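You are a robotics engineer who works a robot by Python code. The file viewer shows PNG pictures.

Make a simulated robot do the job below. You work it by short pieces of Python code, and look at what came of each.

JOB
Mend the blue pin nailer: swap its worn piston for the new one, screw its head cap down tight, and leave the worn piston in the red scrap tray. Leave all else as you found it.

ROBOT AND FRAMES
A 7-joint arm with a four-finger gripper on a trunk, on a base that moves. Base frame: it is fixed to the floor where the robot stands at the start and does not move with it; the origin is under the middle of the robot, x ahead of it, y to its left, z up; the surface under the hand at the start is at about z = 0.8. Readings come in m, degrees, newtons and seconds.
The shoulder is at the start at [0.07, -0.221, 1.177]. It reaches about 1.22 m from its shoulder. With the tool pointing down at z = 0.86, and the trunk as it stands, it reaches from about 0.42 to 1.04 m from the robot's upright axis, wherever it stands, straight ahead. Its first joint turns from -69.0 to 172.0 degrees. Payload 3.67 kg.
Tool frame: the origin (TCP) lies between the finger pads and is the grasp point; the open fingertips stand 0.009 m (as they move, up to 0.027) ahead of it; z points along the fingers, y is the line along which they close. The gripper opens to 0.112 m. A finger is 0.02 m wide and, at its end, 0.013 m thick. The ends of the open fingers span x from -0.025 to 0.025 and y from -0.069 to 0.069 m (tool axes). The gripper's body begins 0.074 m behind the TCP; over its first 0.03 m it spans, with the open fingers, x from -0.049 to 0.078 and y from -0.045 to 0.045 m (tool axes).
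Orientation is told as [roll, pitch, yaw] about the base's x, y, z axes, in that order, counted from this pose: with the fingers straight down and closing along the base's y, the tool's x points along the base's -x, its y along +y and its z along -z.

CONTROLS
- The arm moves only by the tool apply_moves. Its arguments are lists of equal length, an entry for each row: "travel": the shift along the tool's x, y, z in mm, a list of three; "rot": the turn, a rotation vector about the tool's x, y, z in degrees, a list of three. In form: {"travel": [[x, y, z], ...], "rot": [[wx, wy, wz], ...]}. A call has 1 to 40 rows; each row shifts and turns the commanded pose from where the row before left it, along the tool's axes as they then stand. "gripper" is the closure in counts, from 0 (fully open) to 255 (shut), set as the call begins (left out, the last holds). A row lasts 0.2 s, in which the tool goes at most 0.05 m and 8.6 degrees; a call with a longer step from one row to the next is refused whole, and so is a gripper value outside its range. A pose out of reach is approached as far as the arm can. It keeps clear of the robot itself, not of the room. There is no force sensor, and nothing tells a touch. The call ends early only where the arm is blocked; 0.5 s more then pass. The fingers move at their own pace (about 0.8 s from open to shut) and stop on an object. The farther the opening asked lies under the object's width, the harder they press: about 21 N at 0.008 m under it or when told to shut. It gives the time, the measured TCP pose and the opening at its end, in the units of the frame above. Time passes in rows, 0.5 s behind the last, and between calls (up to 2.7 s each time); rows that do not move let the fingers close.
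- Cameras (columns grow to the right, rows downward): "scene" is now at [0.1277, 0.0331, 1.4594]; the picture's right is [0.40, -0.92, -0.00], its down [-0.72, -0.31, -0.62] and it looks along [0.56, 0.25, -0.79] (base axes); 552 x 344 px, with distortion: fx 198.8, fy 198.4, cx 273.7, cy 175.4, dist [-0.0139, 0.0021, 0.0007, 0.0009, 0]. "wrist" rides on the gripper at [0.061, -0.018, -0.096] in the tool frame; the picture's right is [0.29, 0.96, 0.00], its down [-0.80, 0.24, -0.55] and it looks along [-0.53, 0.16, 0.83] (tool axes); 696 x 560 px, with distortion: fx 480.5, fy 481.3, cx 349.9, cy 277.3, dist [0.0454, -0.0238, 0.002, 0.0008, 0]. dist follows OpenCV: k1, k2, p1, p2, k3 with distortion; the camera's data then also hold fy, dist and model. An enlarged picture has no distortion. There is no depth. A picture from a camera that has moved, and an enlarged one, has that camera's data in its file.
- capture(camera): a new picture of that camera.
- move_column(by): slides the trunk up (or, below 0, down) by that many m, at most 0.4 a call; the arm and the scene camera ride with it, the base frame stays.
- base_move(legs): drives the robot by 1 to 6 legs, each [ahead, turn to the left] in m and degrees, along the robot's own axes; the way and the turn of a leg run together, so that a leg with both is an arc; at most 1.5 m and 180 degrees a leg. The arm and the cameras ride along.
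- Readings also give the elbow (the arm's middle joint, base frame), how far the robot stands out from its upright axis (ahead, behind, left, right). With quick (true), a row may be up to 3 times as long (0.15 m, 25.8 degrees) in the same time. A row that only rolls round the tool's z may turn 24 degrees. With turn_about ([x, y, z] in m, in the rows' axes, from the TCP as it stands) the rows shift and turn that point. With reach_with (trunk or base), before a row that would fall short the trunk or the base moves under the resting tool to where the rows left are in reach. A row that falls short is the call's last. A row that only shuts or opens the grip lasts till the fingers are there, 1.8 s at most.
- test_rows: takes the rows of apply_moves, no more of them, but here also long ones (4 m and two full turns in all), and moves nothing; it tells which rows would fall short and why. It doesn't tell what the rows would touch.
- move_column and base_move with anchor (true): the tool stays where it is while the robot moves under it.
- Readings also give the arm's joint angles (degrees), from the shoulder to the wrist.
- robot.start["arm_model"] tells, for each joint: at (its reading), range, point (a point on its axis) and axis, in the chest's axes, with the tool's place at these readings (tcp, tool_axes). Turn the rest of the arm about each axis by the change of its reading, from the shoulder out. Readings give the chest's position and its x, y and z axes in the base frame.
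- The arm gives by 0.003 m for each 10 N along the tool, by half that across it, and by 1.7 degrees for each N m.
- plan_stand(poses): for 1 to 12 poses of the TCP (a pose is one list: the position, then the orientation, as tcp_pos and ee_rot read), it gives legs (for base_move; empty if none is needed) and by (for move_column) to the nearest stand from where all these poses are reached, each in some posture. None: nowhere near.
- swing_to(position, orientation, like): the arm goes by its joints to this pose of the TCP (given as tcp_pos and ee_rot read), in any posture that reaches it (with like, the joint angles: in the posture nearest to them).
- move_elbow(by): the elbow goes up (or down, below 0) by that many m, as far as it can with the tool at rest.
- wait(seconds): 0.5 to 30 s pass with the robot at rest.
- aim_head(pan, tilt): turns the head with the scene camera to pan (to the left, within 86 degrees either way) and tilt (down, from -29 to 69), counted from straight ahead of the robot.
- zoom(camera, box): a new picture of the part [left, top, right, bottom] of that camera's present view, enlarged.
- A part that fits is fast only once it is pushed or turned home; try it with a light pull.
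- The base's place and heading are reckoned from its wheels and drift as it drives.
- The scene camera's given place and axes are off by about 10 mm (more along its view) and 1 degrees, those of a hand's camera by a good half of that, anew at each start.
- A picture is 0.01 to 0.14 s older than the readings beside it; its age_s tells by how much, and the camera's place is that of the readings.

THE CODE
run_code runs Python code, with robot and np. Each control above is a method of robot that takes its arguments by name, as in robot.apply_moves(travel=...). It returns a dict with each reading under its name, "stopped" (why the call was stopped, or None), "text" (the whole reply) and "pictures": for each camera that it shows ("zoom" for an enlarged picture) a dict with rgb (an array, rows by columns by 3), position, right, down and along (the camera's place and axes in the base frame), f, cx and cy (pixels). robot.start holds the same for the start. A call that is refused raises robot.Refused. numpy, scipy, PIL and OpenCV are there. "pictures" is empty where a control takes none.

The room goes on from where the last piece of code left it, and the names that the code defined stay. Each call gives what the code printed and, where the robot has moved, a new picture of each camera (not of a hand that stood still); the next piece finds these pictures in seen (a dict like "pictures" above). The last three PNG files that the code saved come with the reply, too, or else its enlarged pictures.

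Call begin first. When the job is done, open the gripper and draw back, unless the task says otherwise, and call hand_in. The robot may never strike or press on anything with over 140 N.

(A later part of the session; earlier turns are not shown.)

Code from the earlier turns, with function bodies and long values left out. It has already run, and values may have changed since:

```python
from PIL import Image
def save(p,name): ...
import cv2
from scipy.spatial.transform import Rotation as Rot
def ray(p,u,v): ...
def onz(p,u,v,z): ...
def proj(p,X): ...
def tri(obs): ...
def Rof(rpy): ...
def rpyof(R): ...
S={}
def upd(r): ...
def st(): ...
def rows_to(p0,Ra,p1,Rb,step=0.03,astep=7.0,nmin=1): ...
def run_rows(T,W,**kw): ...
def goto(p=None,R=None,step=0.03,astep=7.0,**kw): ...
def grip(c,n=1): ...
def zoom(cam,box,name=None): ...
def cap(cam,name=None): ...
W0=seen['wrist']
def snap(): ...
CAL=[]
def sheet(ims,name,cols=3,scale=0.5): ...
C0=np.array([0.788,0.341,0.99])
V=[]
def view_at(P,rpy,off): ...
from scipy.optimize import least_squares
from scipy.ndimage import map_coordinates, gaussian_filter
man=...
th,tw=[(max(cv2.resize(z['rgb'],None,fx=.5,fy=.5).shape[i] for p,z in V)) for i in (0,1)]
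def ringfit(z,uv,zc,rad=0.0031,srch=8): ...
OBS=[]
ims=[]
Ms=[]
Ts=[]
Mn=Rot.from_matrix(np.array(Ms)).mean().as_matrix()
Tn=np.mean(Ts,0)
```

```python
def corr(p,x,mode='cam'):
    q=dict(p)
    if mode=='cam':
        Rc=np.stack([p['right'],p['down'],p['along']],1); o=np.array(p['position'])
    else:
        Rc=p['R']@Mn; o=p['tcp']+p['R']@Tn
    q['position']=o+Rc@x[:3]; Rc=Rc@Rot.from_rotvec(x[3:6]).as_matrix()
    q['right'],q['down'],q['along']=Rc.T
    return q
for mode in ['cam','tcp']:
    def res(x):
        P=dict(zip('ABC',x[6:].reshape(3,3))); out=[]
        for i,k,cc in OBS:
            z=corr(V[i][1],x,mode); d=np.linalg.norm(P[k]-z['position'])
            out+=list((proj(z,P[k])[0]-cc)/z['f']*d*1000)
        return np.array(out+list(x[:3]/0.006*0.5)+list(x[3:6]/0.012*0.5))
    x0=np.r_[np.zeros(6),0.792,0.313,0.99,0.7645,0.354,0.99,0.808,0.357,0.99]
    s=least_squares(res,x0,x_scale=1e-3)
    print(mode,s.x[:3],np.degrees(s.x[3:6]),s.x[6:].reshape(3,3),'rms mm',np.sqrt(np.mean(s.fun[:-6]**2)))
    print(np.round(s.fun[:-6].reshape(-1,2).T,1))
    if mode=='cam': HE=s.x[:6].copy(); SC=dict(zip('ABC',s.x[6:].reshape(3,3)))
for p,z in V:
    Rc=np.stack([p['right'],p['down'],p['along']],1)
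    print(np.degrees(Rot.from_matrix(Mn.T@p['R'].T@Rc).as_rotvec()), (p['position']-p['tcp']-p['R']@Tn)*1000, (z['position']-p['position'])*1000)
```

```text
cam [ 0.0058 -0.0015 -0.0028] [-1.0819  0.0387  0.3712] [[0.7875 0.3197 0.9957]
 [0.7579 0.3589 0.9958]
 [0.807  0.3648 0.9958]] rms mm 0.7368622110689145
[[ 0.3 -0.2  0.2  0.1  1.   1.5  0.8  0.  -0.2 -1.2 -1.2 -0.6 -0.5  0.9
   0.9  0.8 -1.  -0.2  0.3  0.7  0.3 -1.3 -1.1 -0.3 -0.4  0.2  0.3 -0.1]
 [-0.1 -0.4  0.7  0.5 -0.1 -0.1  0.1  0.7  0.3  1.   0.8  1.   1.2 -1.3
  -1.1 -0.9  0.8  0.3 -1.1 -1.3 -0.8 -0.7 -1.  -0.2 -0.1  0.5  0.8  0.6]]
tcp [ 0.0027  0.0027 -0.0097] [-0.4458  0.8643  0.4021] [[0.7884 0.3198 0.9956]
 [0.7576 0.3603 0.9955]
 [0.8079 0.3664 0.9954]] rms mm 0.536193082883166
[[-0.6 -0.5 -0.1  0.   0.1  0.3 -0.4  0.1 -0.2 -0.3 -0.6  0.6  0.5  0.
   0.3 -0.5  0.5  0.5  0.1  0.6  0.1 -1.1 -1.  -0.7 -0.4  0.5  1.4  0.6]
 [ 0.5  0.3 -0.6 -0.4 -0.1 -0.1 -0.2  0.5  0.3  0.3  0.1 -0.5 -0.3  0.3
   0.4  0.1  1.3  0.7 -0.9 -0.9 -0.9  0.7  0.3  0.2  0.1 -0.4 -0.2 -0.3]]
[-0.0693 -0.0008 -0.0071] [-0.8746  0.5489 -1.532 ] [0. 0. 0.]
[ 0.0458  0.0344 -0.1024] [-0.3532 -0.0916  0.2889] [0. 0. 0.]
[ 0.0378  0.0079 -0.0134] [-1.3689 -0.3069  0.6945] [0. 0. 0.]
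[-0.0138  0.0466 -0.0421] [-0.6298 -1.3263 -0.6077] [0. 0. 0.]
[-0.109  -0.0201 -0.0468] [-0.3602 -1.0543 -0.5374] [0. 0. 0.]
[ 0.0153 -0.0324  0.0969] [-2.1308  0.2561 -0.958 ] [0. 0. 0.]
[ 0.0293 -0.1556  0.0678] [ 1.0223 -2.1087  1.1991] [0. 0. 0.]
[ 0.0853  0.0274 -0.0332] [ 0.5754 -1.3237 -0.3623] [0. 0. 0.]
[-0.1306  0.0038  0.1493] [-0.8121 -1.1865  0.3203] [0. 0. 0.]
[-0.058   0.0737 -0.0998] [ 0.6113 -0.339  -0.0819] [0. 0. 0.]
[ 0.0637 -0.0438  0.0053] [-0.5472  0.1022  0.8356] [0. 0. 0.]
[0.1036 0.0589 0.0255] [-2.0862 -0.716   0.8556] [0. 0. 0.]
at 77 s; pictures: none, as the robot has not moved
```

```python
view_at(C0,[0,0,0],[-0.04,0,0.12])
def capz(p=None):
    p=snap(); pc=corr(p,HE)
    u,v=proj(pc,np.mean(list(SC.values()),0))[0]; d=np.linalg.norm(C0-p['position']); h=480*0.042/d
    z=zoom('wrist',[max(0,u-h*1.24),max(0,v-h),u+h*1.24,v+h]); z['tcp']=p['tcp']; z['R']=p['R']
    return p,z
def screws_cam(z,keys='ABC'):
    zc=corr(z,HE); out={}
    for k in keys:
        uv=proj(zc,SC[k])[0]
        s,cc=ringfit(zc,uv,SC[k][2],srch=16)
        out[k]=np.array([(cc[0]-z['cx'])/z['f'],(cc[1]-z['cy'])/z['f']])
    return out
def mv(t,w=(0,0,0),n=1,**kw):
    return run_rows([list(np.array(t,float)/n)]*n,[list(np.array(w,float)/n)]*n,**kw)
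for t in [(0,0,0),(0,0,0),(10,0,0),(-10,0,0),(0,10,0),(0,-10,0),(0,0.5,0),(0,0.5,0),(0,0.5,0),(0,-0.5,0),(0,-0.5,0),(0,-0.5,0),(0,0,-30),(0,0,30)]:
    mv(t); p,z=capz(); o=screws_cam(z,'AB')
    print(t,S['p'],S['r']['ee_rot'],p['position'],np.round(o['A']*230,2),np.round(o['B']*230,2),S['q'])
```

```text
(0, 0, 0) [0.7441 0.342  1.1118] [0.0, 0.0, 0.2] [0.6828 0.3226 1.2092] [-38.68 -38.09] [  6.65 -54.35] [143.6  52.1  49.  129.9 -63.3 -75.6  87.2]
(0, 0, 0) [0.7442 0.342  1.1117] [0.0, 0.0, 0.2] [0.6829 0.3226 1.2091] [-38.57 -38.05] [  6.78 -54.26] [143.6  52.1  49.  129.9 -63.3 -75.6  87.2]
(10, 0, 0) [0.7348 0.341  1.1136] [-0.1, 0.0, 0.2] [0.6738 0.3239 1.2095] [-39.75 -30.5 ] [  4.42 -46.02] [144.2  52.   49.  131.  -63.  -75.4  88. ]
(-10, 0, 0) [0.7448 0.3409 1.1127] [0.0, 0.0, 0.2] [0.6845 0.321  1.21  ] [-37.16 -38.79] [  8.26 -55.04] [143.9  52.1  48.6 129.9 -63.1 -75.5  86.9]
(0, 10, 0) [0.7443 0.351  1.112 ] [0.0, 0.0, 0.2] [0.6841 0.3323 1.2103] [-47.38 -40.45] [ -2.24 -56.79] [143.5  50.6  48.9 129.4 -62.7 -74.7  87.4]
(0, -10, 0) [0.745  0.3429 1.1116] [-0.1, 0.0, 0.2] [0.6847 0.3235 1.21  ] [-38.2  -38.71] [  7.28 -55.  ] [143.4  52.1  49.  129.9 -63.4 -75.6  87.2]
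(0, 0.5, 0) [0.7451 0.3411 1.1118] [0.0, 0.0, 0.2] [0.6832 0.3228 1.2076] [-38.17 -38.32] [  7.4  -54.66] [143.3  52.1  48.9 129.9 -63.6 -75.5  87.2]
(0, 0.5, 0) [0.7451 0.3411 1.1119] [0.0, 0.0, 0.2] [0.6832 0.3228 1.2076] [-38.16 -38.29] [  7.43 -54.7 ] [143.4  52.1  48.9 129.9 -63.6 -75.5  87.2]
(0, 0.5, 0) [0.7452 0.3411 1.1119] [0.0, 0.0, 0.2] [0.6833 0.3228 1.2076] [-38.19 -38.33] [  7.45 -54.68] [143.4  52.1  48.9 129.9 -63.6 -75.5  87.2]
(0, -0.5, 0) [0.7452 0.3411 1.1119] [0.0, 0.0, 0.2] [0.6833 0.3228 1.2076] [-38.2  -38.33] [  7.46 -54.68] [143.4  52.1  48.9 129.9 -63.6 -75.5  87.2]
(0, -0.5, 0) [0.7444 0.341  1.1118] [0.0, 0.0, 0.2] [0.6847 0.321  1.2093] [-37.3  -37.86] [  8.27 -54.16] [143.5  52.2  48.8 130.  -63.6 -75.6  87.2]
(0, -0.5, 0) [0.7444 0.341  1.1118] [0.0, 0.0, 0.2] [0.6847 0.3211 1.2093] [-37.29 -37.82] [  8.22 -54.13] [143.5  52.2  48.8 130.  -63.6 -75.6  87.2]
(0, 0, -30) [0.7466 0.34   1.1432] [0.0, 0.0, 0.2] [0.6859 0.3219 1.2378] [-33.47 -49.72] [  7.61 -64.76] [145.4  52.3  50.3 128.6 -60.7 -78.2  86. ]
(0, 0, 30) [0.7458 0.3395 1.1114] [0.0, 0.0, 0.2] [0.6848 0.3206 1.2098] [-35.74 -38.93] [ 10.02 -55.33] [143.9  52.2  48.3 129.9 -63.4 -75.4  86.8]
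at 92 s; pictures: scene, wrist, 163_zoom.png, 167_zoom.png, 171_zoom.png
```

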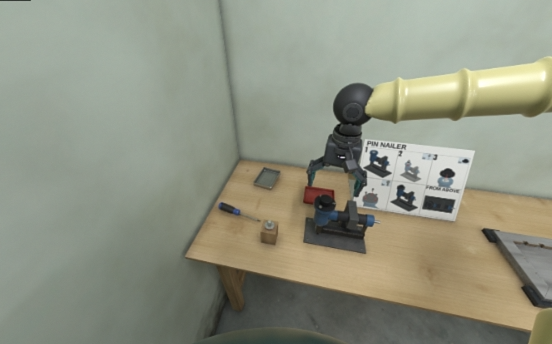

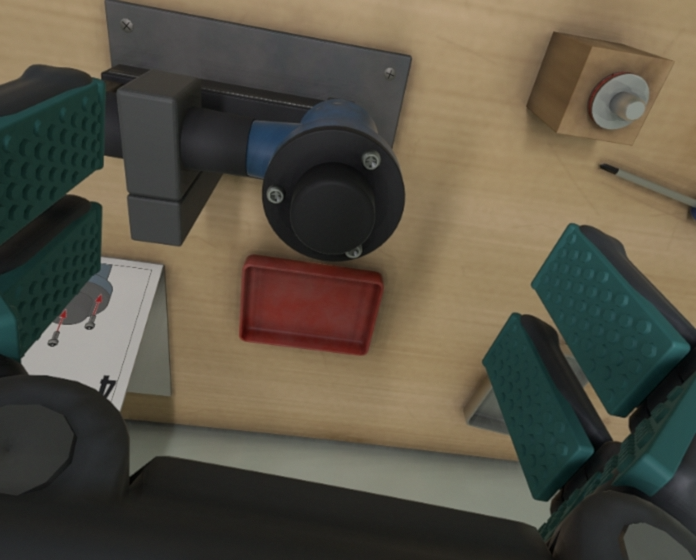

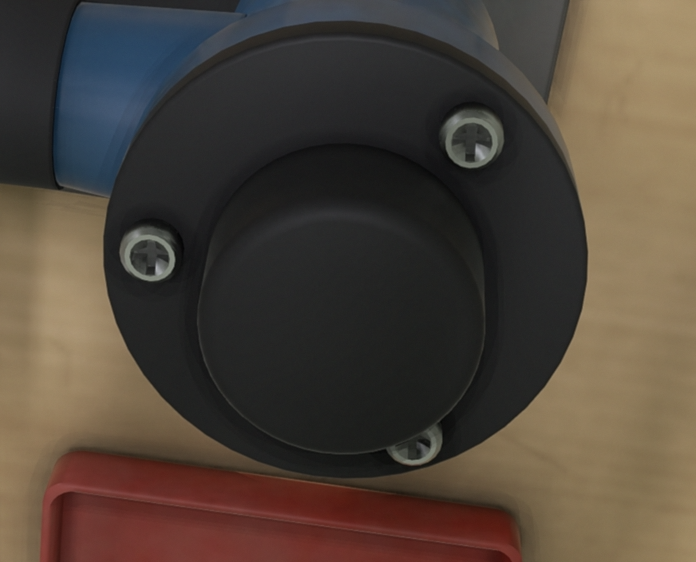

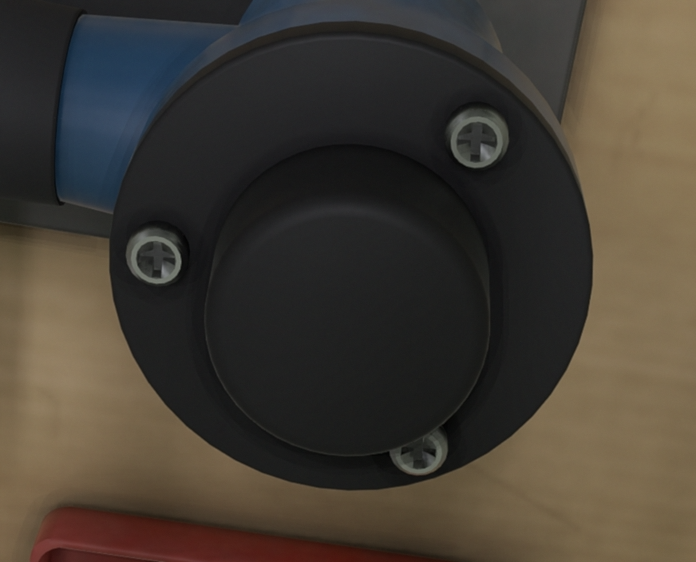

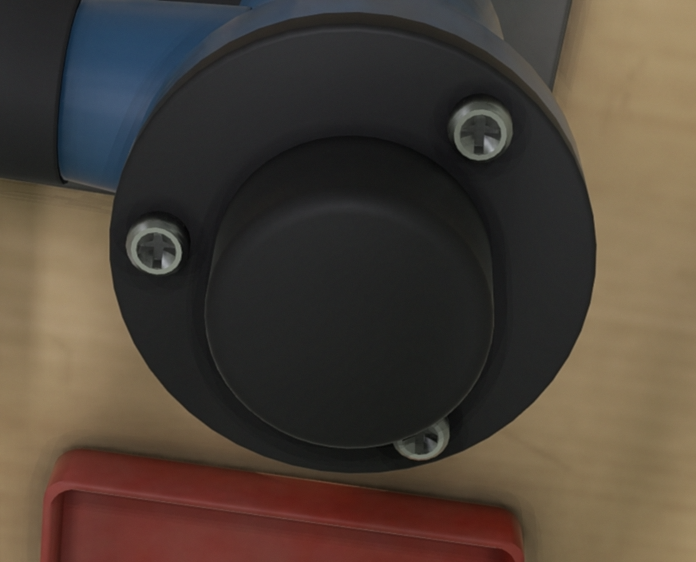

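```python
GM=np.ones((560,696),np.uint8)*255
cv2.fillPoly(GM,[np.array([(0,55),(70,55),(115,75),(115,280),(40,360),(120,380),(145,450),(170,445),(540,505),(470,360),(510,300),(520,280),(570,215),(620,225),(696,295),(696,560),(0,560)])],0)
def ortho(p,z,x0,x1,y0,y1,res,mask=None):
    xs=np.arange(x1,x0,-res); ys=np.arange(y1,y0,-res)
    X,Y=np.meshgrid(xs,ys,indexing='ij'); P=np.stack([X.ravel(),Y.ravel(),np.full(X.size,z)],1)-p['position']
    c=np.stack([P@p['right'],P@p['down'],P@p['along']],1); ok=c[:,2]>0.02
    x=c[:,0]/np.maximum(c[:,2],.02); y=c[:,1]/np.maximum(c[:,2],.02); r2=x*x+y*y; ok&=r2<(1.2 if p['f']>300 else 4)
    if p.get('dist') is not None:
        k1,k2,p1,p2,k3=p['dist']; f=1+k1*r2+k2*r2*r2
        x,y=x*f+2*p1*x*y+p2*(r2+2*x*x), y*f+p1*(r2+2*y*y)+2*p2*x*y
    u=np.where(ok,x*p['f']+p['cx'],-10).reshape(X.shape).astype(np.float32); v=np.where(ok,y*p.get('fy',p['f'])+p['cy'],-10).reshape(X.shape).astype(np.float32)
    im=cv2.remap(p['rgb'],u,v,cv2.INTER_CUBIC)
    m=cv2.remap(mask if mask is not None else np.full(p['rgb'].shape[:2],255,np.uint8),u,v,cv2.INTER_NEAREST)
    return im,m,u,v
views=[p for p,z in V]+CAL
O=[]
for p in views:
    im,m,u,v=ortho(corr(p,HE),0.8,0.55,1.15,-0.05,0.82,0.001,GM)
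    f=im.astype(np.float32); wood=((f[...,0]>f[...,1]*1.08)&(f[...,0]<f[...,1]*1.4)&(f[...,1]>f[...,2]*1.2)&(f[...,0]>120)&(m>0)).astype(np.uint8)
    g=np.log(f[...,1]+f[...,0]+5); hp=cv2.GaussianBlur(g,(0,0),1.2)-cv2.GaussianBlur(g,(0,0),6)
    O.append((hp,cv2.erode(wood,np.ones((15,15))),u,v))
sheet([np.dstack([np.clip(128+o[0]*4000*o[1],0,255).astype(np.uint8)]*3) for o in O[:6]],'a.png',cols=3,scale=0.5)
```

```text
at 92 s; pictures: a.png
```

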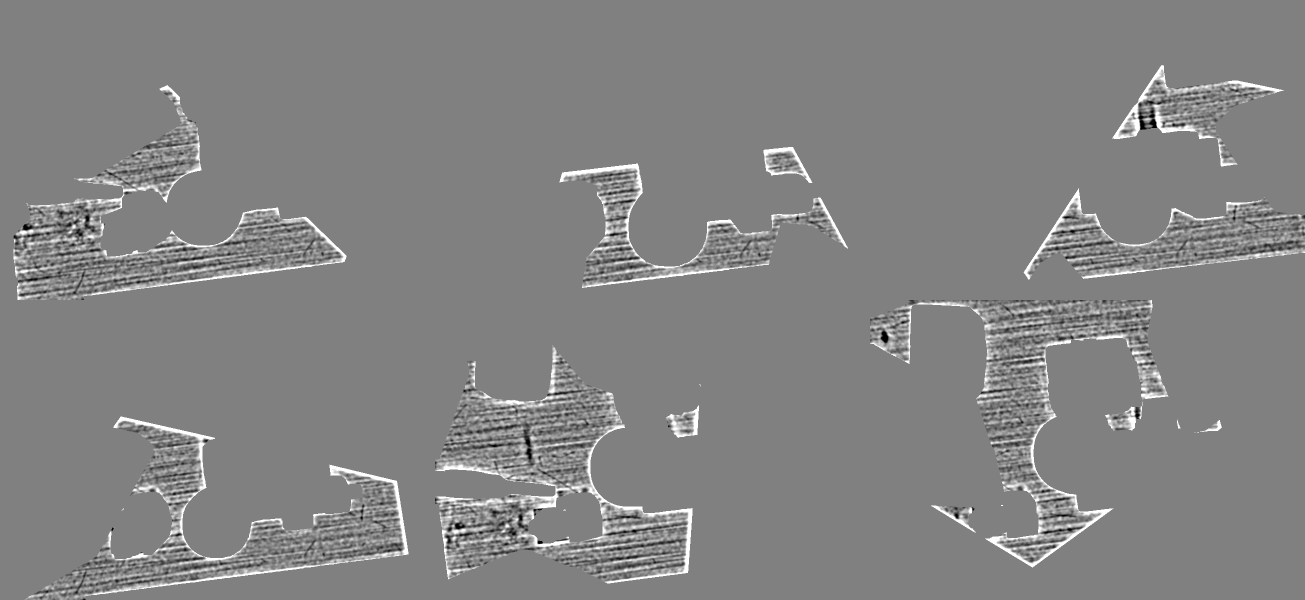

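```python
from scipy.sparse import lil_matrix
def sub(R,i,j):
    def pk(a,b,c): d=a-2*b+c; return 0 if d>=0 else 0.5*(a-c)/d
    return i+pk(R[i-1,j],R[i,j],R[i+1,j]), j+pk(R[i,j-1],R[i,j],R[i,j+1])
def match_tracks(O,step=22,h=18,s=14,thr=0.7):
    H,Wd=O[0][0].shape; val=[cv2.erode(o[1],np.ones((2*h+9,2*h+9)),borderValue=0) for o in O]; tr=[]
    for i in range(h+s+1,H-h-s-1,step):
        for j in range(h+s+1,Wd-h-s-1,step):
            vs=[k for k in range(len(O)) if val[k][i,j]]
            if len(vs)<2: continue
            k0=max(vs,key=lambda k: abs((O[k][2][i+1,j]-O[k][2][i,j])*(O[k][3][i,j+1]-O[k][3][i,j])-(O[k][2][i,j+1]-O[k][2][i,j])*(O[k][3][i+1,j]-O[k][3][i,j])))
            T=O[k0][0][i-h:i+h+1,j-h:j+h+1]; t=[(k0,O[k0][2][i,j],O[k0][3][i,j])]
            for k in vs:
                if k==k0: continue
                R=cv2.matchTemplate(O[k][0][i-h-s:i+h+s+1,j-h-s:j+h+s+1],T,cv2.TM_CCOEFF_NORMED)
                a,b=np.unravel_index(R.argmax(),R.shape)
                if R[a,b]<thr or min(a,b)==0 or max(a,b)==2*s: continue
                a,b=sub(R,a,b); c=[[i+a-s],[j+b-s]]
                t.append((k,map_coordinates(O[k][2],c,order=1)[0],map_coordinates(O[k][3],c,order=1)[0]))
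            if len(t)>=2: tr.append(((i,j),t))
    return tr
TR=match_tracks(O); print(len(TR),sum(len(t) for _,t in TR))
def norm(p,u,v):
    if p.get('dist') is not None:
        K=np.array([[p['f'],0,p['cx']],[0,p['fy'],p['cy']],[0,0,1.]])
        return cv2.undistortPoints(np.array([[[u,v]]],float),K,np.array(p['dist'],float))[0,0]
    return np.array([(u-p['cx'])/p['f'],(v-p['cy'])/p['f']])
nv=len(views)
ob_v=[];ob_p=[];ob_n=[];ob_w=[]
for n,((i,j),t) in enumerate(TR):
    for k,u,v in t: ob_v.append(k);ob_p.append(n);ob_n.append(norm(views[k],u,v));ob_w.append(480/0.5)
npt=len(TR)
for i,k,cc in OBS: ob_v.append(i);ob_p.append(npt+'ABC'.index(k));ob_n.append(norm(V[i][1],*cc));ob_w.append(480/0.2)
ob_v,ob_p,ob_n,ob_w=map(np.array,(ob_v,ob_p,ob_n,ob_w))
P0=np.array([(1.15-i*.001,0.82-j*.001) for (i,j),t in TR])
Rc0=np.array([np.stack([p['right'],p['down'],p['along']],1) for p in views]); oc0=np.array([p['position'] for p in views])
Rt0=np.array([p['R'] for p in views]); ot0=np.array([p['tcp'] for p in views])
def unpack(x):
    he=x[:6]; tn=x[6:9]; pl=x[9:12]; sc=x[12:21].reshape(3,3); dv=x[21:21+6*nv].reshape(nv,6); P=x[21+6*nv:].reshape(-1,2)
    return he,tn,pl,sc,dv,P
def res(x):
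    he,tn,pl,sc,dv,P=unpack(x)
    Rn=Rc0@Rot.from_rotvec(dv[:,3:]).as_matrix(); on=oc0+dv[:,:3]
    Rc=Rn@Rot.from_rotvec(he[3:]).as_matrix(); oc=on+Rn@he[:3]
    X=np.vstack([np.c_[P,pl[0]+pl[1]*(P[:,0]-.8)+pl[2]*(P[:,1]-.4)],sc])
    c=np.einsum('nji,nj->ni',Rc[ob_v],X[ob_p]-oc[ob_v])
    r=((c[:,:2]/c[:,2:]-ob_n)*ob_w[:,None]).ravel()
    r=r/np.sqrt(np.sqrt(1+r*r/4))
    tcp=on-(Rn@Mn.T)@tn
    return np.r_[r,(dv[:,:3]/0.0007).ravel(),(dv[:,3:]/np.radians(0.08)).ravel(),((tcp-ot0)/0.0007).ravel(),he[:3]/0.006,he[3:]/0.012,pl[1:]/0.003]
x0=np.r_[HE,Tn,0.8,0,0,np.array([SC[k] for k in 'ABC']).ravel(),np.zeros(6*nv),P0.ravel()]
m=len(res(x0)); J=lil_matrix((m,len(x0)),dtype=int); no=len(ob_v)
for n in range(no):
    J[2*n:2*n+2,:21]=1; J[2*n:2*n+2,21+6*ob_v[n]:27+6*ob_v[n]]=1
    if ob_p[n]<npt: J[2*n:2*n+2,21+6*nv+2*ob_p[n]:23+6*nv+2*ob_p[n]]=1
J[2*no:,:21+6*nv]=1
from scipy.optimize._numdiff import approx_derivative, group_columns
g=group_columns(J); x=x0.copy()
for it in range(25):
    Jm=approx_derivative(res,x,sparsity=(J,g),method='2-point',abs_step=1e-7); r=res(x)
    Hs=(Jm.T@Jm).toarray(); dx=np.linalg.solve(Hs+1e-3*np.eye(len(x)),-Jm.T@r); x+=dx
he,tn,pl,sc,dv,P=unpack(x); r=res(x); sd=np.sqrt(np.diag(np.linalg.inv(Hs)))
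print('he',he[:3],np.degrees(he[3:]),'sd',sd[:3],np.degrees(sd[3:6]));print('tn',tn,'plane',pl,sd[9:12]);print(sc,sd[12:21]);print('rms',np.sqrt(np.mean(r[:2*no]**2)),np.median(abs(r[:2*no])),dv[:,:3].std(0),np.degrees(dv[:,3:].std(0)))
print([np.linalg.norm(sc[i]-sc[(i+1)%3]) for i in range(3)])
save({'rgb':np.zeros((8,8,3),np.uint8)},'a.png')
```

```text
321 1221
he [ 0.005   0.0023 -0.0036] [-0.2261  0.3765 -0.4652] sd [0.0002 0.0005 0.0011] [0.0344 0.0619 0.0887]
tn [ 0.0608 -0.0185 -0.0973] plane [ 0.8018 -0.0001  0.0008] [0.0011 0.0014 0.0014]
[[0.7883 0.3201 0.9959]
 [0.7579 0.3589 0.9959]
 [0.8067 0.3658 0.996 ]] [0.0002 0.0002 0.0008 0.0002 0.0002 0.0008 0.0002 0.0002 0.0009]
rms 0.30907075672970463 0.11356064800619027 [0.0006 0.0005 0.0004] [0.0426 0.0458 0.0396]
[np.float64(0.04932439984226291), np.float64(0.04926907536861517), np.float64(0.04928285701019252)]
at 92 s; pictures: a.png
```

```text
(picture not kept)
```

```python
HE=he.copy(); TN=tn.copy(); SC=dict(zip('ABC',sc.copy())); CC=sc.mean(0); print(CC)
MC=Mn@Rot.from_rotvec(HE[3:]).as_matrix(); TC=TN+Mn@HE[:3]   # true camera in tool frame
print(MC,TC)
def fix(p,ref=None):
    ref=ref or p
    Rc=np.stack([p['right'],p['down'],p['along']],1); Rt=Rc@Mn.T
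    Rt=Rot.from_matrix(np.array([Rt,ref['R']])).mean().as_matrix()
    t=0.5*(ref['tcp']+p['position']-Rt@TN)
    q=dict(p); q['tcp']=t; q['R']=Rt; q['position']=t+Rt@TC; q['right'],q['down'],q['along']=(Rt@MC).T
    return q
def look(name=None):
    p=fix(snap()); S['p']=p['tcp'].copy(); S['R']=p['R'].copy(); S['last']=p
    if name: save(p,name)
    return p
def wzoom(X,rad,name=None,p=None):
    p=p or S['last']; u,v=proj(p,X)[0]; d=(np.array(X)-p['position'])@p['along']; h=480*rad/d
    u=np.clip(u,h*1.243,696-h*1.243); v=np.clip(v,h,560-h)
    z=zoom('wrist',[u-h*1.243,v-h,u+h*1.243,v+h],name)
    for k in ['position','right','down','along','tcp','R']: z[k]=p[k]
    return z
goto([0.75,0.45,1.12],[0,0,40]); goto([0.78,0.60,1.0],[0,0,75]); st()
D1=look(); 
im,_,_,_=ortho(D1,0.813,0.68,0.86,0.55,0.85,0.0003); Image.fromarray(im).save('a.png')
```

```text
[0.7843 0.3483 0.9959]
[[ 0.2975 -0.793  -0.5316]
 [ 0.9547  0.2465  0.1666]
 [-0.0011 -0.5571  0.8304]] [ 0.0624 -0.0137 -0.1015]
t 96.1 p [0.7786 0.5975 1.0001] rpy [-0.1, 0.0, 75.1] w 0.112 q [117.6  25.3  61.5 108.3 -70.  -68.6  22.2] stop None
at 97 s; pictures: scene, wrist, a.png
```

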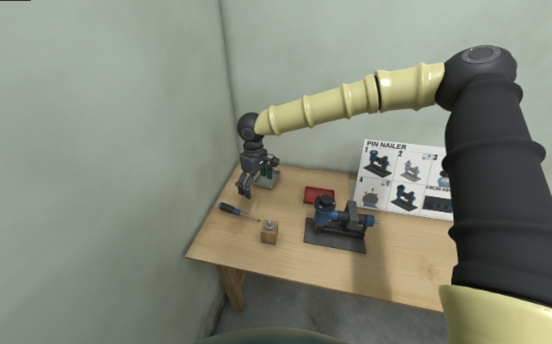

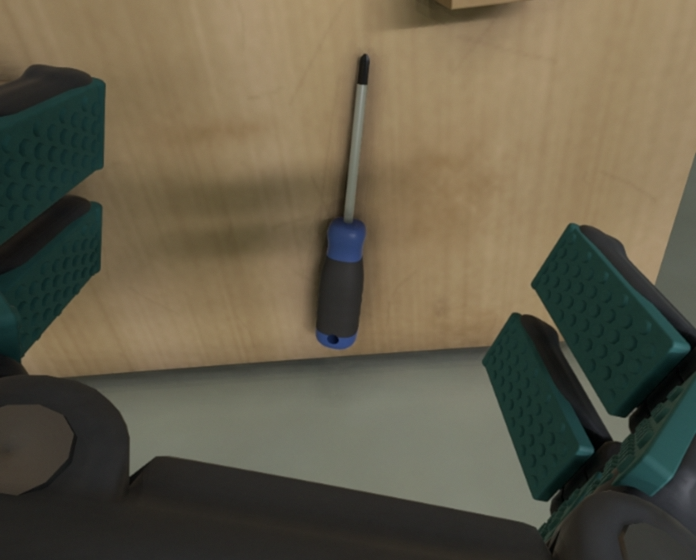

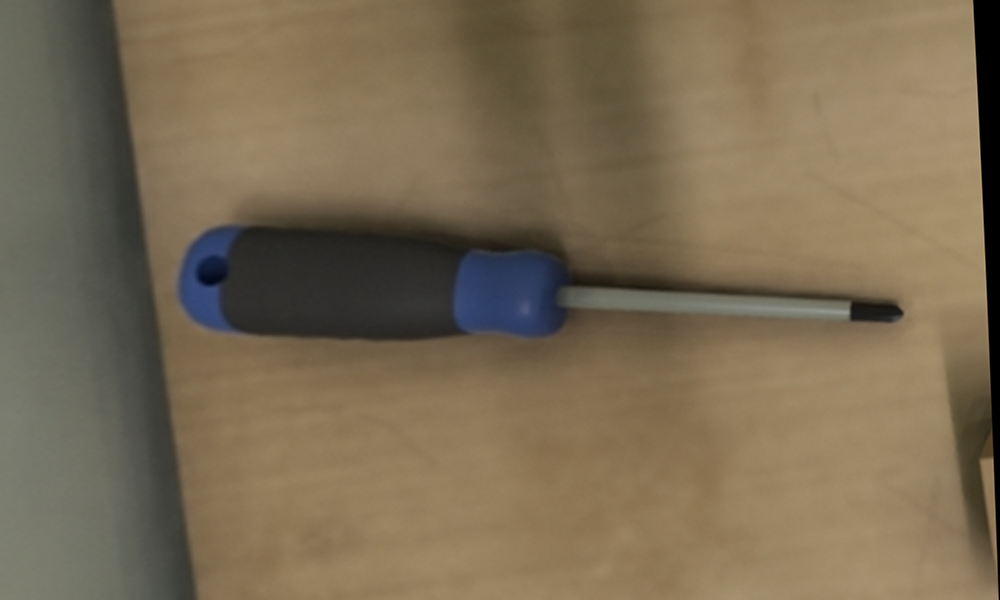

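```python
zD1=wzoom([0.767,0.585,0.81],0.025)
zD1b=wzoom([0.775,0.74,0.815],0.06)
goto([0.68,0.63,0.97],[0,-15,0]); st()
D2=look('b.png'); zD2=wzoom([0.767,0.585,0.81],0.025)
goto([0.64,0.52,0.99],[0,-15,0]); D3=look(); zD3=wzoom([0.712,0.52,0.87],0.045)
sheet([zD1['rgb'],zD1b['rgb'],zD2['rgb'],zD3['rgb']],'a.png',cols=2,scale=1)
```

```text
t 99.3 p [0.6819 0.6324 0.9687] rpy [-0.3, -14.9, 0.0] w 0.112 q [127.    9.5  53.5 118.2 -80.7 -58.  121.4] stop None
at 102 s; pictures: scene, wrist, b.png, a.png
```

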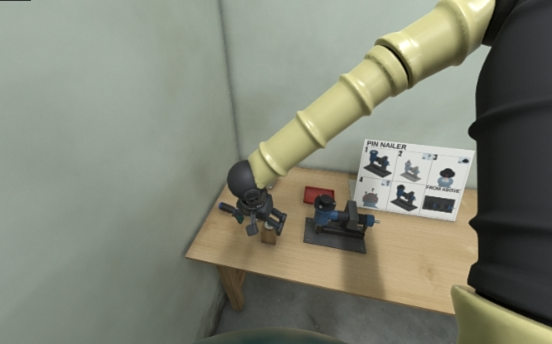

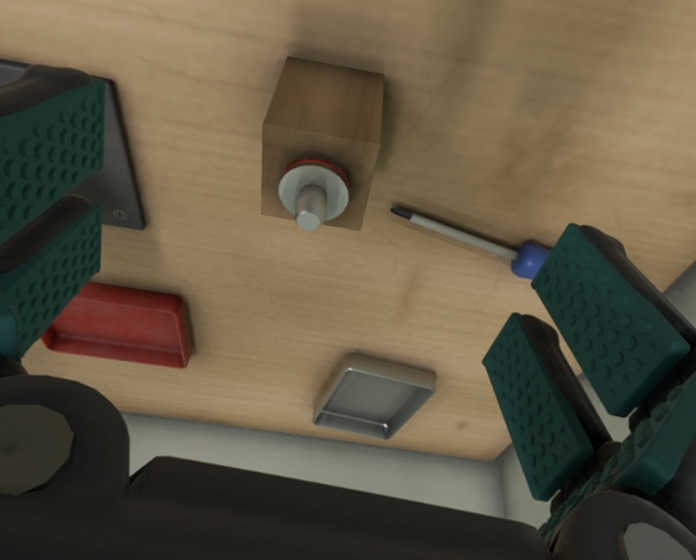

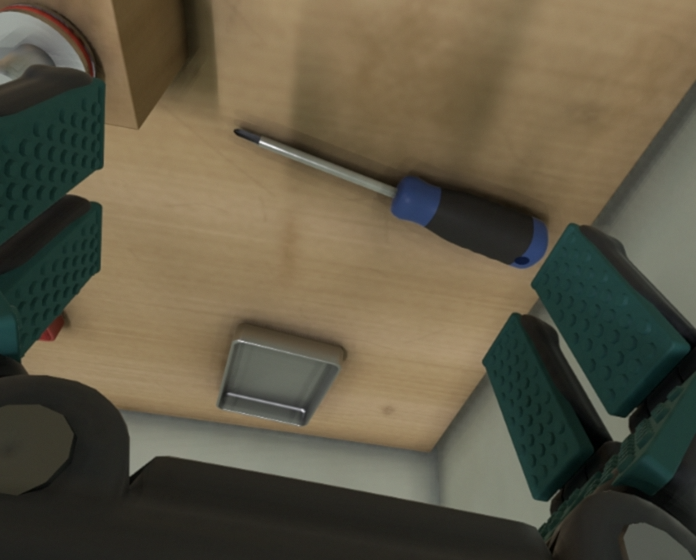

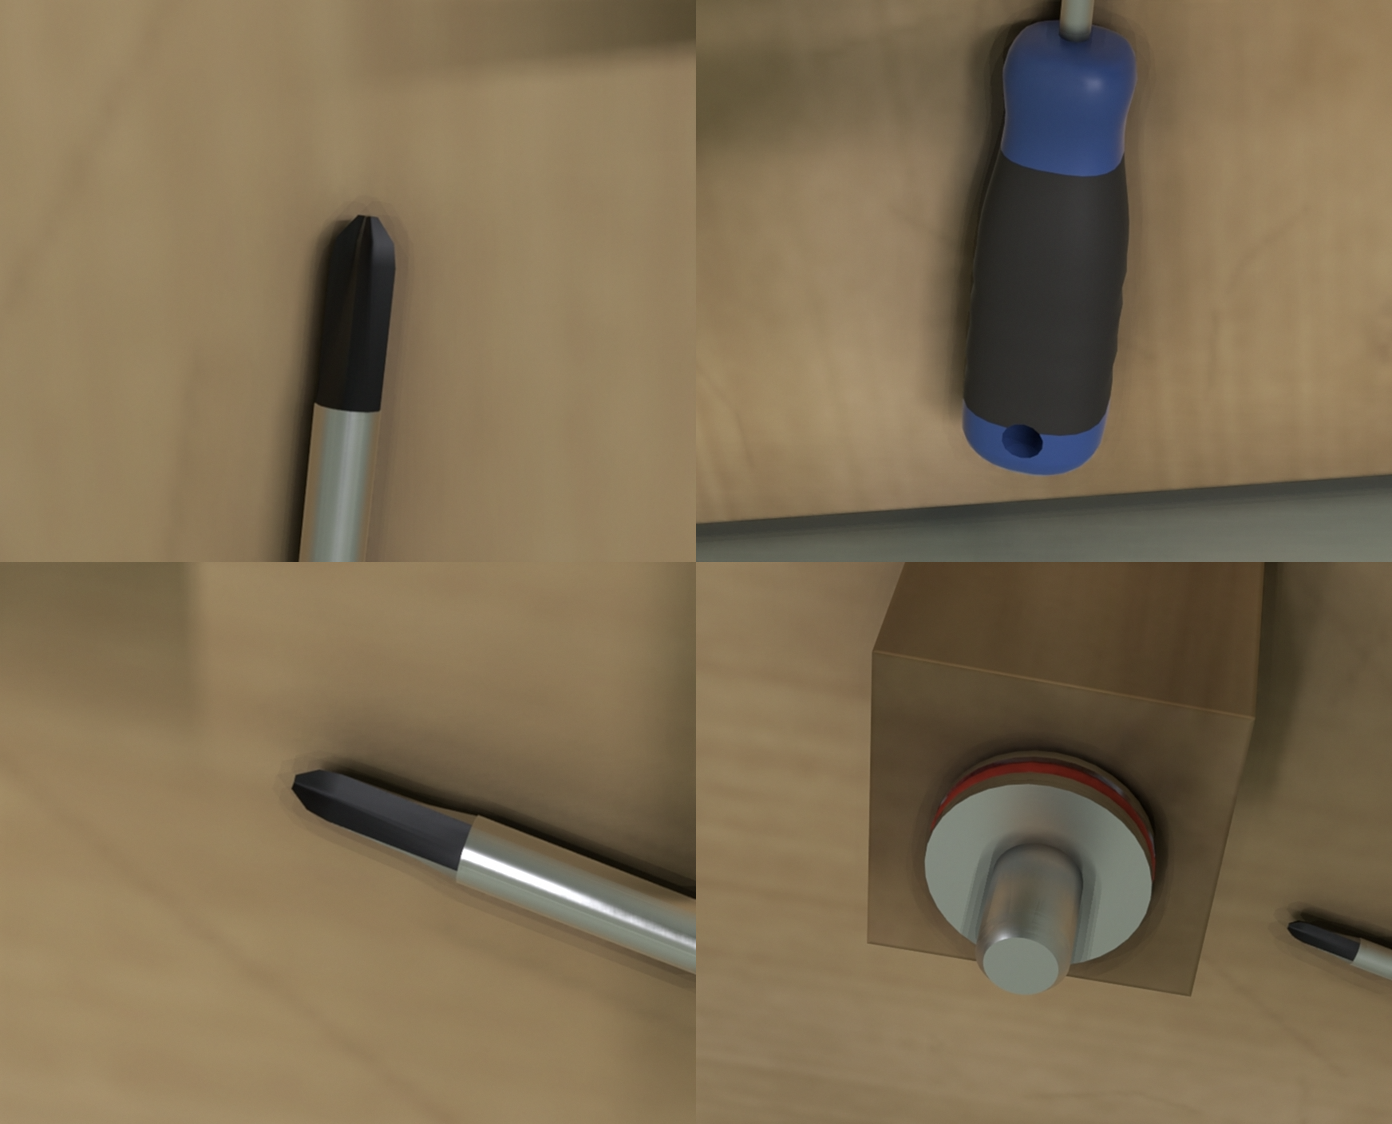

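```python
tip,e=tri([(zD1,368,216),(zD2,294,782-562),(zD3,1289-696,926-562)]); print('tip',tip,e)
bl,e=tri([(zD1,347,403),(zD2,470,847-562)]); print('black end',bl,e)
col,e=tri([(zD1b,1076-696,33),(D2,400,194)]); print('collar',col,e)
# axis as intersection of two planes
def plane(p,a,b):
    o,d1=ray(p,*a); _,d2=ray(p,*b); n=np.cross(d1,d2); n/=np.linalg.norm(n); return n,n@o
n1,c1=plane(D1,(365,56),(335.5,349)); n2,c2=plane(D2,(234,131),(547,245))
for y in [0.58,0.68,0.72,0.79]:
    print(np.linalg.solve([n1,n2,[0,1,0]],[c1,c2,y]))
print('butt',onz(D2,547,245,0.82))
c6=fix(CAL[6]); c4=fix(CAL[4]); c5=fix(CAL[5]);c0=fix(CAL[0])
print('stem top',tri([(zD3,1021-696,966-562),(c6,315,220),(c4,516,39),(c0,523,140)]))
print('disc top',tri([(zD3,1038-696,874-562),(c6,316.5,209),(c4,510,33),(c0,516,131)]))
print('block corner',tri([(zD3,1191-696,995-562),(c4,531,80),(c0,513,177),(c6,274,216)]))
for uv in [(873,651),(1254,717),(1191,995),(868,942)]: print(onz(zD3,uv[0]-696,uv[1]-562,0.868))
print('edge',onz(c6,318,398,0.801),onz(c6,612,3,0.801),onz(c6,70,308,0.801),onz(fix(CAL[3]),2*(1103-1044),0,0.801),onz(fix(CAL[3]),2*(1205-1044),2*237,0.801))
print('red',[onz(c4,*uv,0.82) for uv in [(174,209),(315,226),(306,311),(175,298)]])
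print('gray',[onz(c0,*uv,0.82) for uv in [(365,331),(423,379),(346,438),(288,398)]])
save({'rgb':np.zeros((8,8,3),np.uint8)},'a.png')
```

```text
tip [0.7651 0.5799 0.8067] [0.0005214685742908061, 0.0007359595545879681, 0.0003500154506244463]
black end [0.7662 0.5956 0.8069] [0.0004622212286104297, 0.0004622212286104897]
collar [0.7708 0.6837 0.8108] [0.0009208597645621382, 0.0009208597645622226]
[0.7655 0.58   0.8062]
[0.7705 0.68   0.8095]
[0.7724 0.72   0.8108]
[0.7759 0.79   0.8131]
butt [0.7706 0.7839 0.82  ]
stem top (array([0.7102, 0.5193, 0.9017]), [0.0009130605609910008, 0.001317598578873981, 0.0010096852835890517, 0.0009098750230253565])
disc top (array([0.7094, 0.5198, 0.8816]), [0.00021370234992740646, 0.0007000618546769521, 0.000226193545247283, 0.0006196527152072151])
block corner (array([0.7325, 0.551 , 0.8728]), [0.0006307700401474142, 0.0001228071389703378, 0.0010910169993853108, 0.0006905603377584461])
[0.6886 0.4882 0.868 ]
[0.6803 0.5445 0.868 ]
[0.737  0.5527 0.868 ]
[0.7451 0.4963 0.868 ]
edge [0.5296 0.78   0.801 ] [0.6057 0.2669 0.801 ] [0.8422 0.827  0.801 ] [0.5858 0.4409 0.801 ] [ 0.6975 -0.1802  0.801 ]
red [array([0.943 , 0.3031, 0.82  ]), array([0.92  , 0.4371, 0.82  ]), array([1.025 , 0.4548, 0.82  ]), array([1.0501, 0.315 , 0.82  ])]
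gray [array([0.9512, 0.5995, 0.82  ]), array([0.96  , 0.6987, 0.82  ]), array([1.0982, 0.7007, 0.82  ]), array([1.0887, 0.6002, 0.82  ])]
at 102 s; pictures: a.png
```

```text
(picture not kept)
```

```python
goto([0.70,0.50,1.08],[0,0,87]); goto([0.74,0.60,1.0],[0,0,87])
GW=[];ims=[]
for c in [100,150,180,210,235,255]:
    grip(c,2); GW.append((c,S['w']))
    if c in(150,180,255):
        p=look(); ims.append(p['rgb'])
        if c==180: G180=p
        ps=cap('scene'); u,v=proj(ps,S['p'])[0]; ims.append(zoom('scene',[u-40,v-35,u+40,v+15])['rgb'])
print(GW); sheet(ims,'a.png',cols=2,scale=0.8)
grip(130)
def Rhor(phi,tilt=0):
    f=np.radians(phi);t=np.radians(tilt); z=np.array([np.cos(f)*np.cos(t),np.sin(f)*np.cos(t),-np.sin(t)]); y=np.array([np.sin(f),-np.cos(f),0]); return np.stack([np.cross(y,z),y,z],1)
for y in [0.1,0,-0.1]:
    x=0.5296+(0.78-y)*0.1475-0.03
    print(y,robot.plan_stand(poses=[[x,y,0.813]+list(rpyof(Rhor(8.4))),[x-0.06,y,0.813]+list(rpyof(Rhor(8.4)))])['text'])
```

```text
[(100, 0.0679), (150, 0.046), (180, 0.0328), (210, 0.02), (235, 0.0078), (255, 0.0)]
solution.py:74: UserWarning: Gimbal lock detected. Setting third angle to zero since it is not possible to uniquely determine all angles.
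0.1 legs: []
by: 0.1
0 legs: []
by: 0.0
-0.1 legs: []
by: 0.0
at 113 s; pictures: scene, wrist, a.png
```

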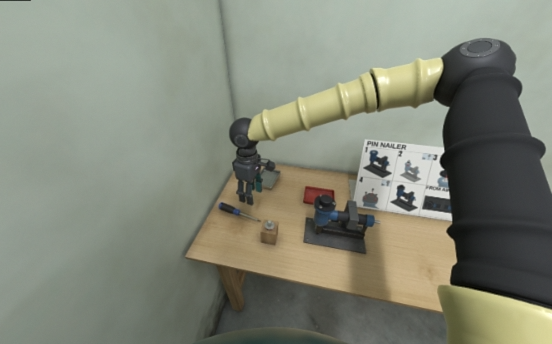

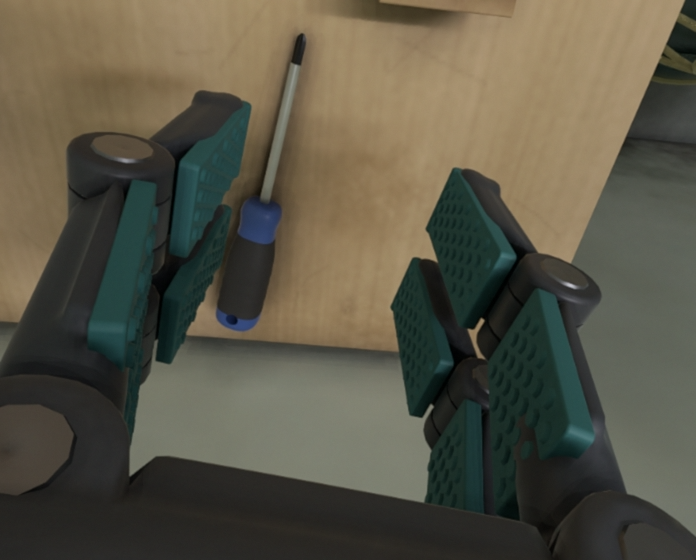

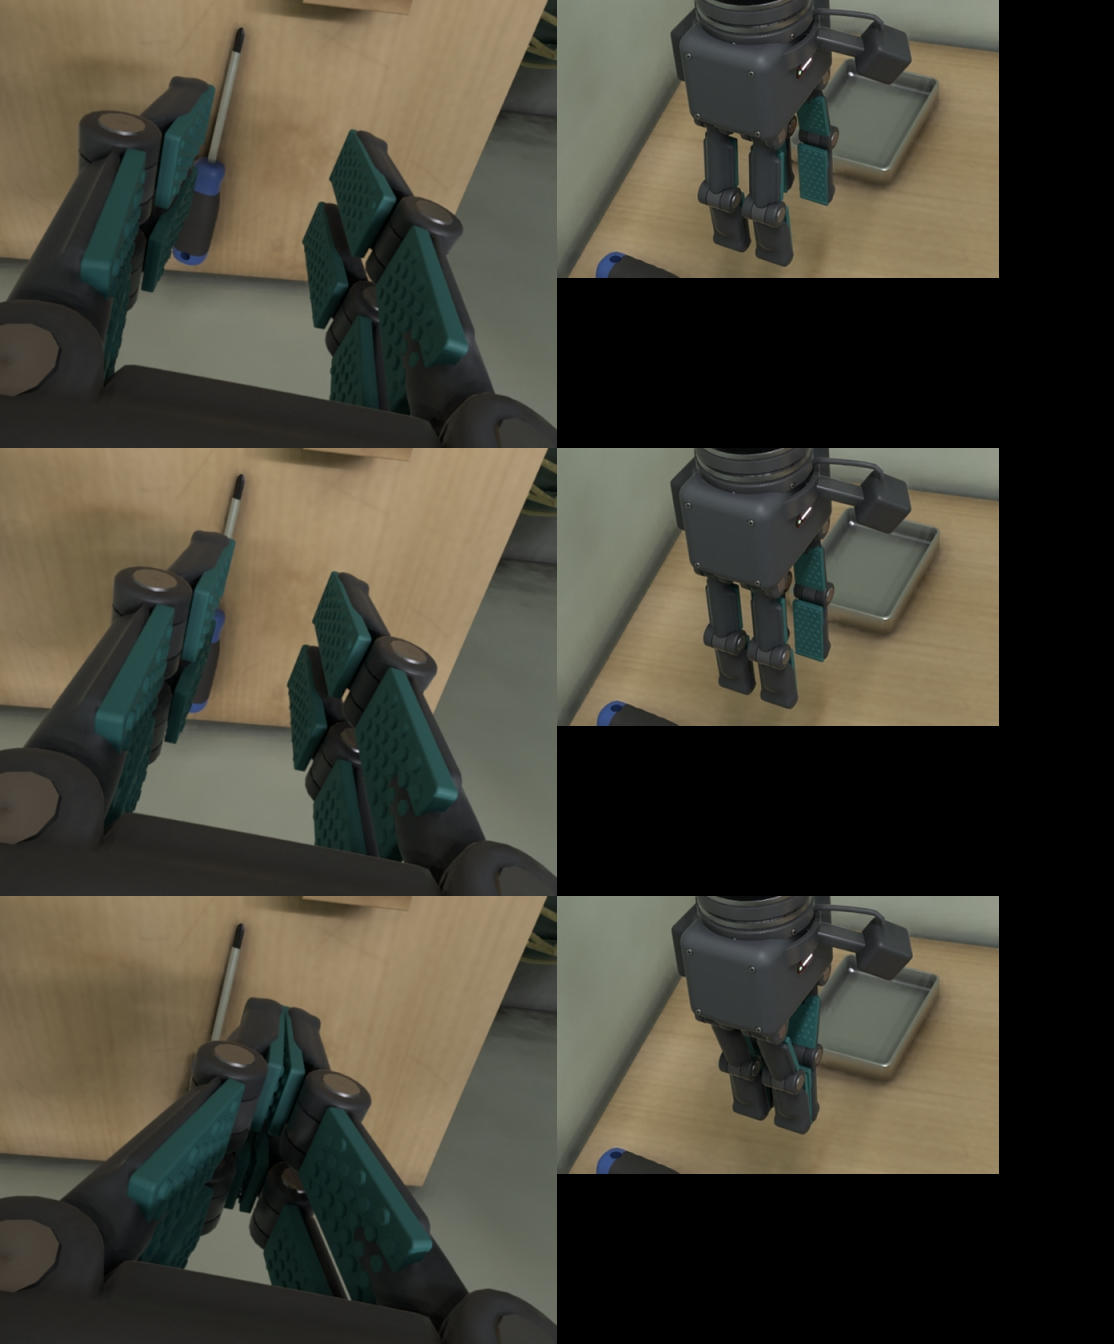

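```python
def tray_(p,u,v):
    n=norm(p,u,v); d=MC@np.r_[n,1]; return TC,d/np.linalg.norm(d)
def tplane(p,u,v,ax,val):
    o,d=tray_(p,u,v); return o+d*(val-o[ax])/d[ax]
def tproj(p,X):
    q=dict(p); q['position']=TC; q['right'],q['down'],q['along']=MC.T; return proj(q,X)
p=seen['wrist']; print(S['w'])
for uv in [(456,168),(427,228),(468,328),(500,265),(413,258),(390,305),(412,416),(438,385)]: print(uv,tplane(p,*uv,1,0.0275))
for uv in [(250,103),(238,176),(185,258),(198,168)]: print(uv,tplane(p,*uv,1,-0.0275))
DR_AX=np.array([0.7655-0.7759,0.58-0.79,0]); DR_AX/=np.linalg.norm(DR_AX); DR_YAW=np.degrees(np.arctan2(-DR_AX[1],-DR_AX[0])); print(DR_YAW)
DR_G=np.array([0.7728,0.728,0.83])
goto([DR_G[0],DR_G[1]-0.03,0.93],[0,0,DR_YAW]); goto([DR_G[0],DR_G[1],0.885],[0,0,DR_YAW],step=0.015); p=look(); st()
ps=cap('scene'); u,v=proj(ps,S['p'])[0]; zoom('scene',[u-70,v-60,u+70,v+30],'a.png')
```

```text
0.0549
(456, 168) [0.0255 0.0275 0.0214]
(427, 228) [0.0059 0.0275 0.0227]
(468, 328) [ 0.0099  0.0275 -0.0269]
(500, 265) [ 0.0246  0.0275 -0.0254]
(413, 258) [-0.005   0.0275  0.0231]
(390, 305) [-0.0251  0.0275  0.0249]
(412, 416) [-0.0202  0.0275 -0.0247]
(438, 385) [-0.0058  0.0275 -0.0279]
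(250, 103) [ 0.027  -0.0275  0.0171]
(238, 176) [ 0.0064 -0.0275  0.0207]
(185, 258) [ 0.0135 -0.0275 -0.0322]
(198, 168) [ 0.0299 -0.0275 -0.032 ]
87.16481108359929
t 116.5 p [0.7703 0.728  0.8862] rpy [0.4, -0.2, 86.8] w 0.0549 q [107.3  10.1  60.   93.  -72.3 -63.2  11.7] stop None
at 117 s; pictures: scene, wrist, a.png
```

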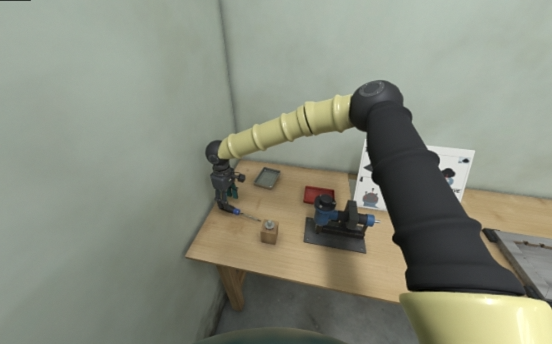

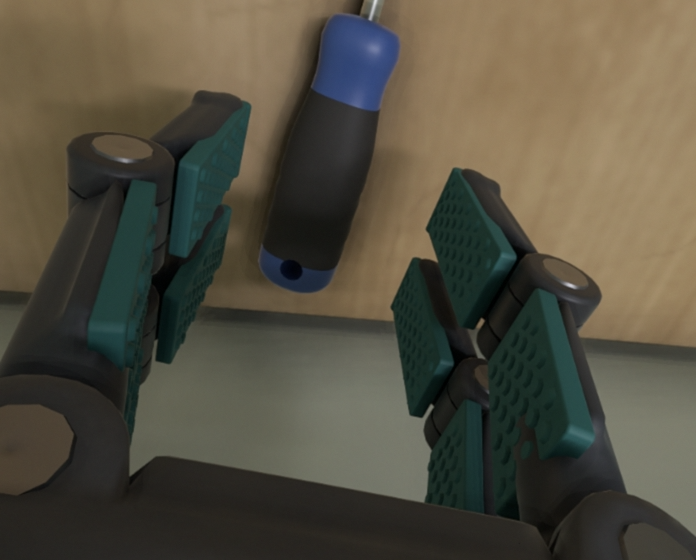

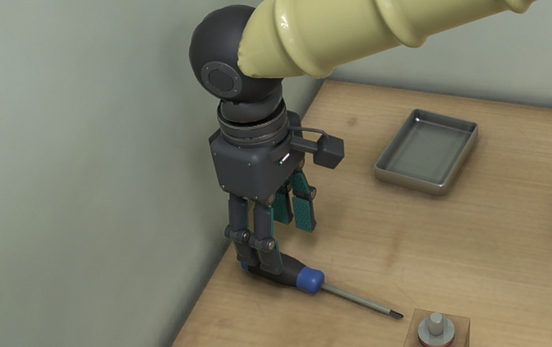

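```python
p=S['last']
im,_,_,_=ortho(p,0.813,0.745,0.80,0.66,0.83,0.00015)
im=im.copy()
for y in np.arange(0.67,0.83,0.01):
    j=int((0.83-y)/0.00015); cv2.line(im,(j,0),(j,15),(255,0,0),1); cv2.putText(im,f'{y:.2f}',(j-15,30),0,0.4,(255,0,0))
for x in np.arange(0.75,0.80,0.005):
    i=int((0.8-x)/0.00015); cv2.line(im,(0,i),(15,i),(255,0,0),1); cv2.putText(im,f'{x:.3f}',(18,i+4),0,0.4,(255,0,0))
Image.fromarray(im).save('a.png'); print(p['position'])
print(onz(p,300,315,0.801),onz(p,690,346,0.801))
```

```text
[0.7812 0.6645 0.9874]
[0.7676 0.8148 0.801 ] [0.5703 0.7857 0.801 ]
at 117 s; pictures: a.png
```

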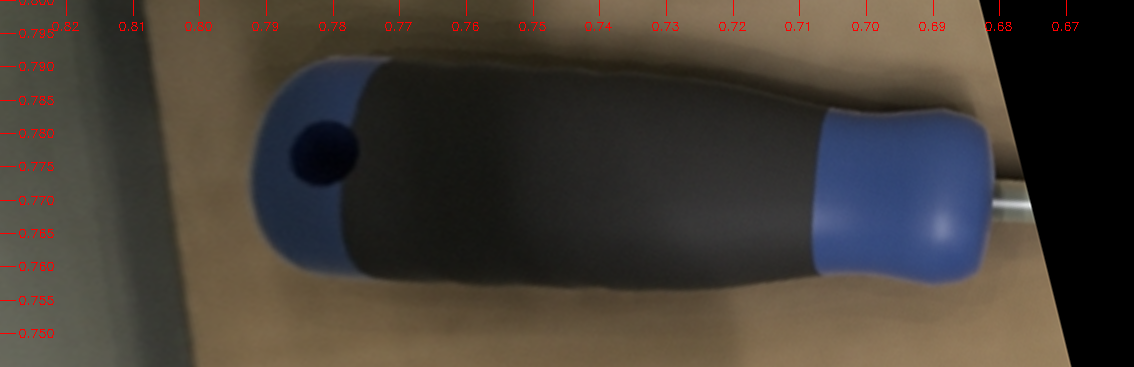

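```python
def axis_view(p,A,B,half=0.025,res=0.00015):
    # image on the plane through the axis A-B facing the camera
    a=(B-A); L=np.linalg.norm(a); a/=L; n=np.cross(a,p['position']-(A+B)/2); n/=np.linalg.norm(n)
    s=np.arange(0,L,res); t=np.arange(-half,half,res); T,Sg=np.meshgrid(t,s,indexing='ij')
    uv=proj(p,A+Sg.reshape(-1,1)*a+T.reshape(-1,1)*n).reshape(*T.shape,2).astype(np.float32)
    im=cv2.remap(p['rgb'],uv[...,0],uv[...,1],cv2.INTER_CUBIC)
    for tt in np.arange(-half,half+1e-6,0.005):
        i=int((tt+half)/res); cv2.line(im,(0,i),(12,i),(255,0,0),1)
        for j in range(0,im.shape[1],67): cv2.circle(im,(j,i),1,(255,0,0),-1)
    return im
A_=np.array([0.7764,0.80,0.8134]);B_=np.array([0.7695,0.66,0.8088])
sheet([axis_view(q,A_,B_) for q in (D2,D1,fix(G180))],'a.png',cols=1,scale=1)
print(D2['position'])
```

```text
[0.5957 0.6185 1.0507]
at 117 s; pictures: a.png
```

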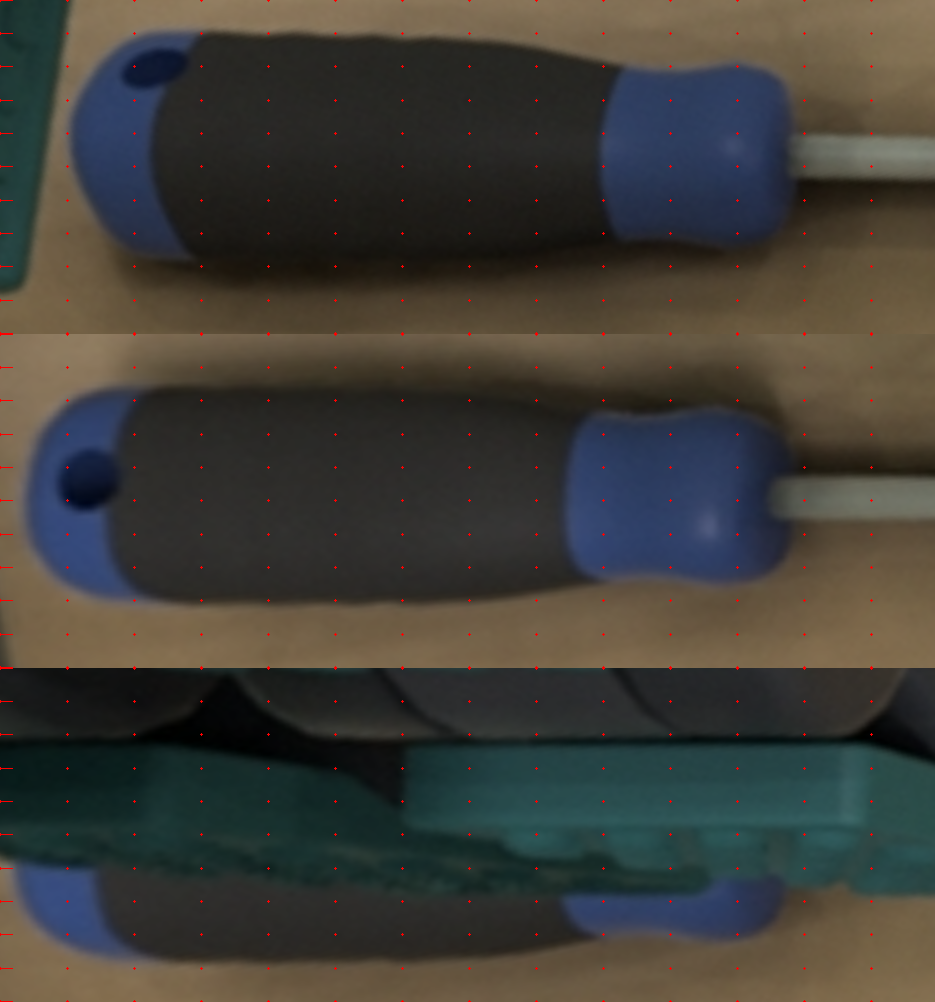

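```python
goto([0.7732,0.737,0.86],[0,0,DR_YAW],step=0.01); look(); 
goto([0.7732,0.737,0.832],[0,0,DR_YAW],step=0.01); p=look(); st(); print(p['tcp'])
grip(165,2); grip(205,3); p=look(); st(); PICK=dict(tcp=p['tcp'].copy(),R=p['R'].copy()); save(p,'a.png')
mv([0,0,-15],n=3); mv([0,0,-45],n=3); look(); st()
```

```text
t 119.6 p [0.7731 0.7392 0.8297] rpy [-0.2, 0.1, 87.3] w 0.0549 q [102.9   7.9  58.2  89.9 -75.4 -61.1  11.9] stop None
[0.7731 0.7392 0.8297]
t 121.8 p [0.774  0.7403 0.8293] rpy [-0.2, 0.1, 87.2] w 0.0334 q [102.8   7.8  58.2  89.8 -75.3 -61.1  11.8] stop None
t 124.3 p [0.7731 0.7415 0.891 ] rpy [-0.2, 0.0, 87.3] w 0.0334 q [106.6   9.   61.   91.2 -72.5 -64.5  11.2] stop None
at 124 s; pictures: scene, wrist, a.png
```

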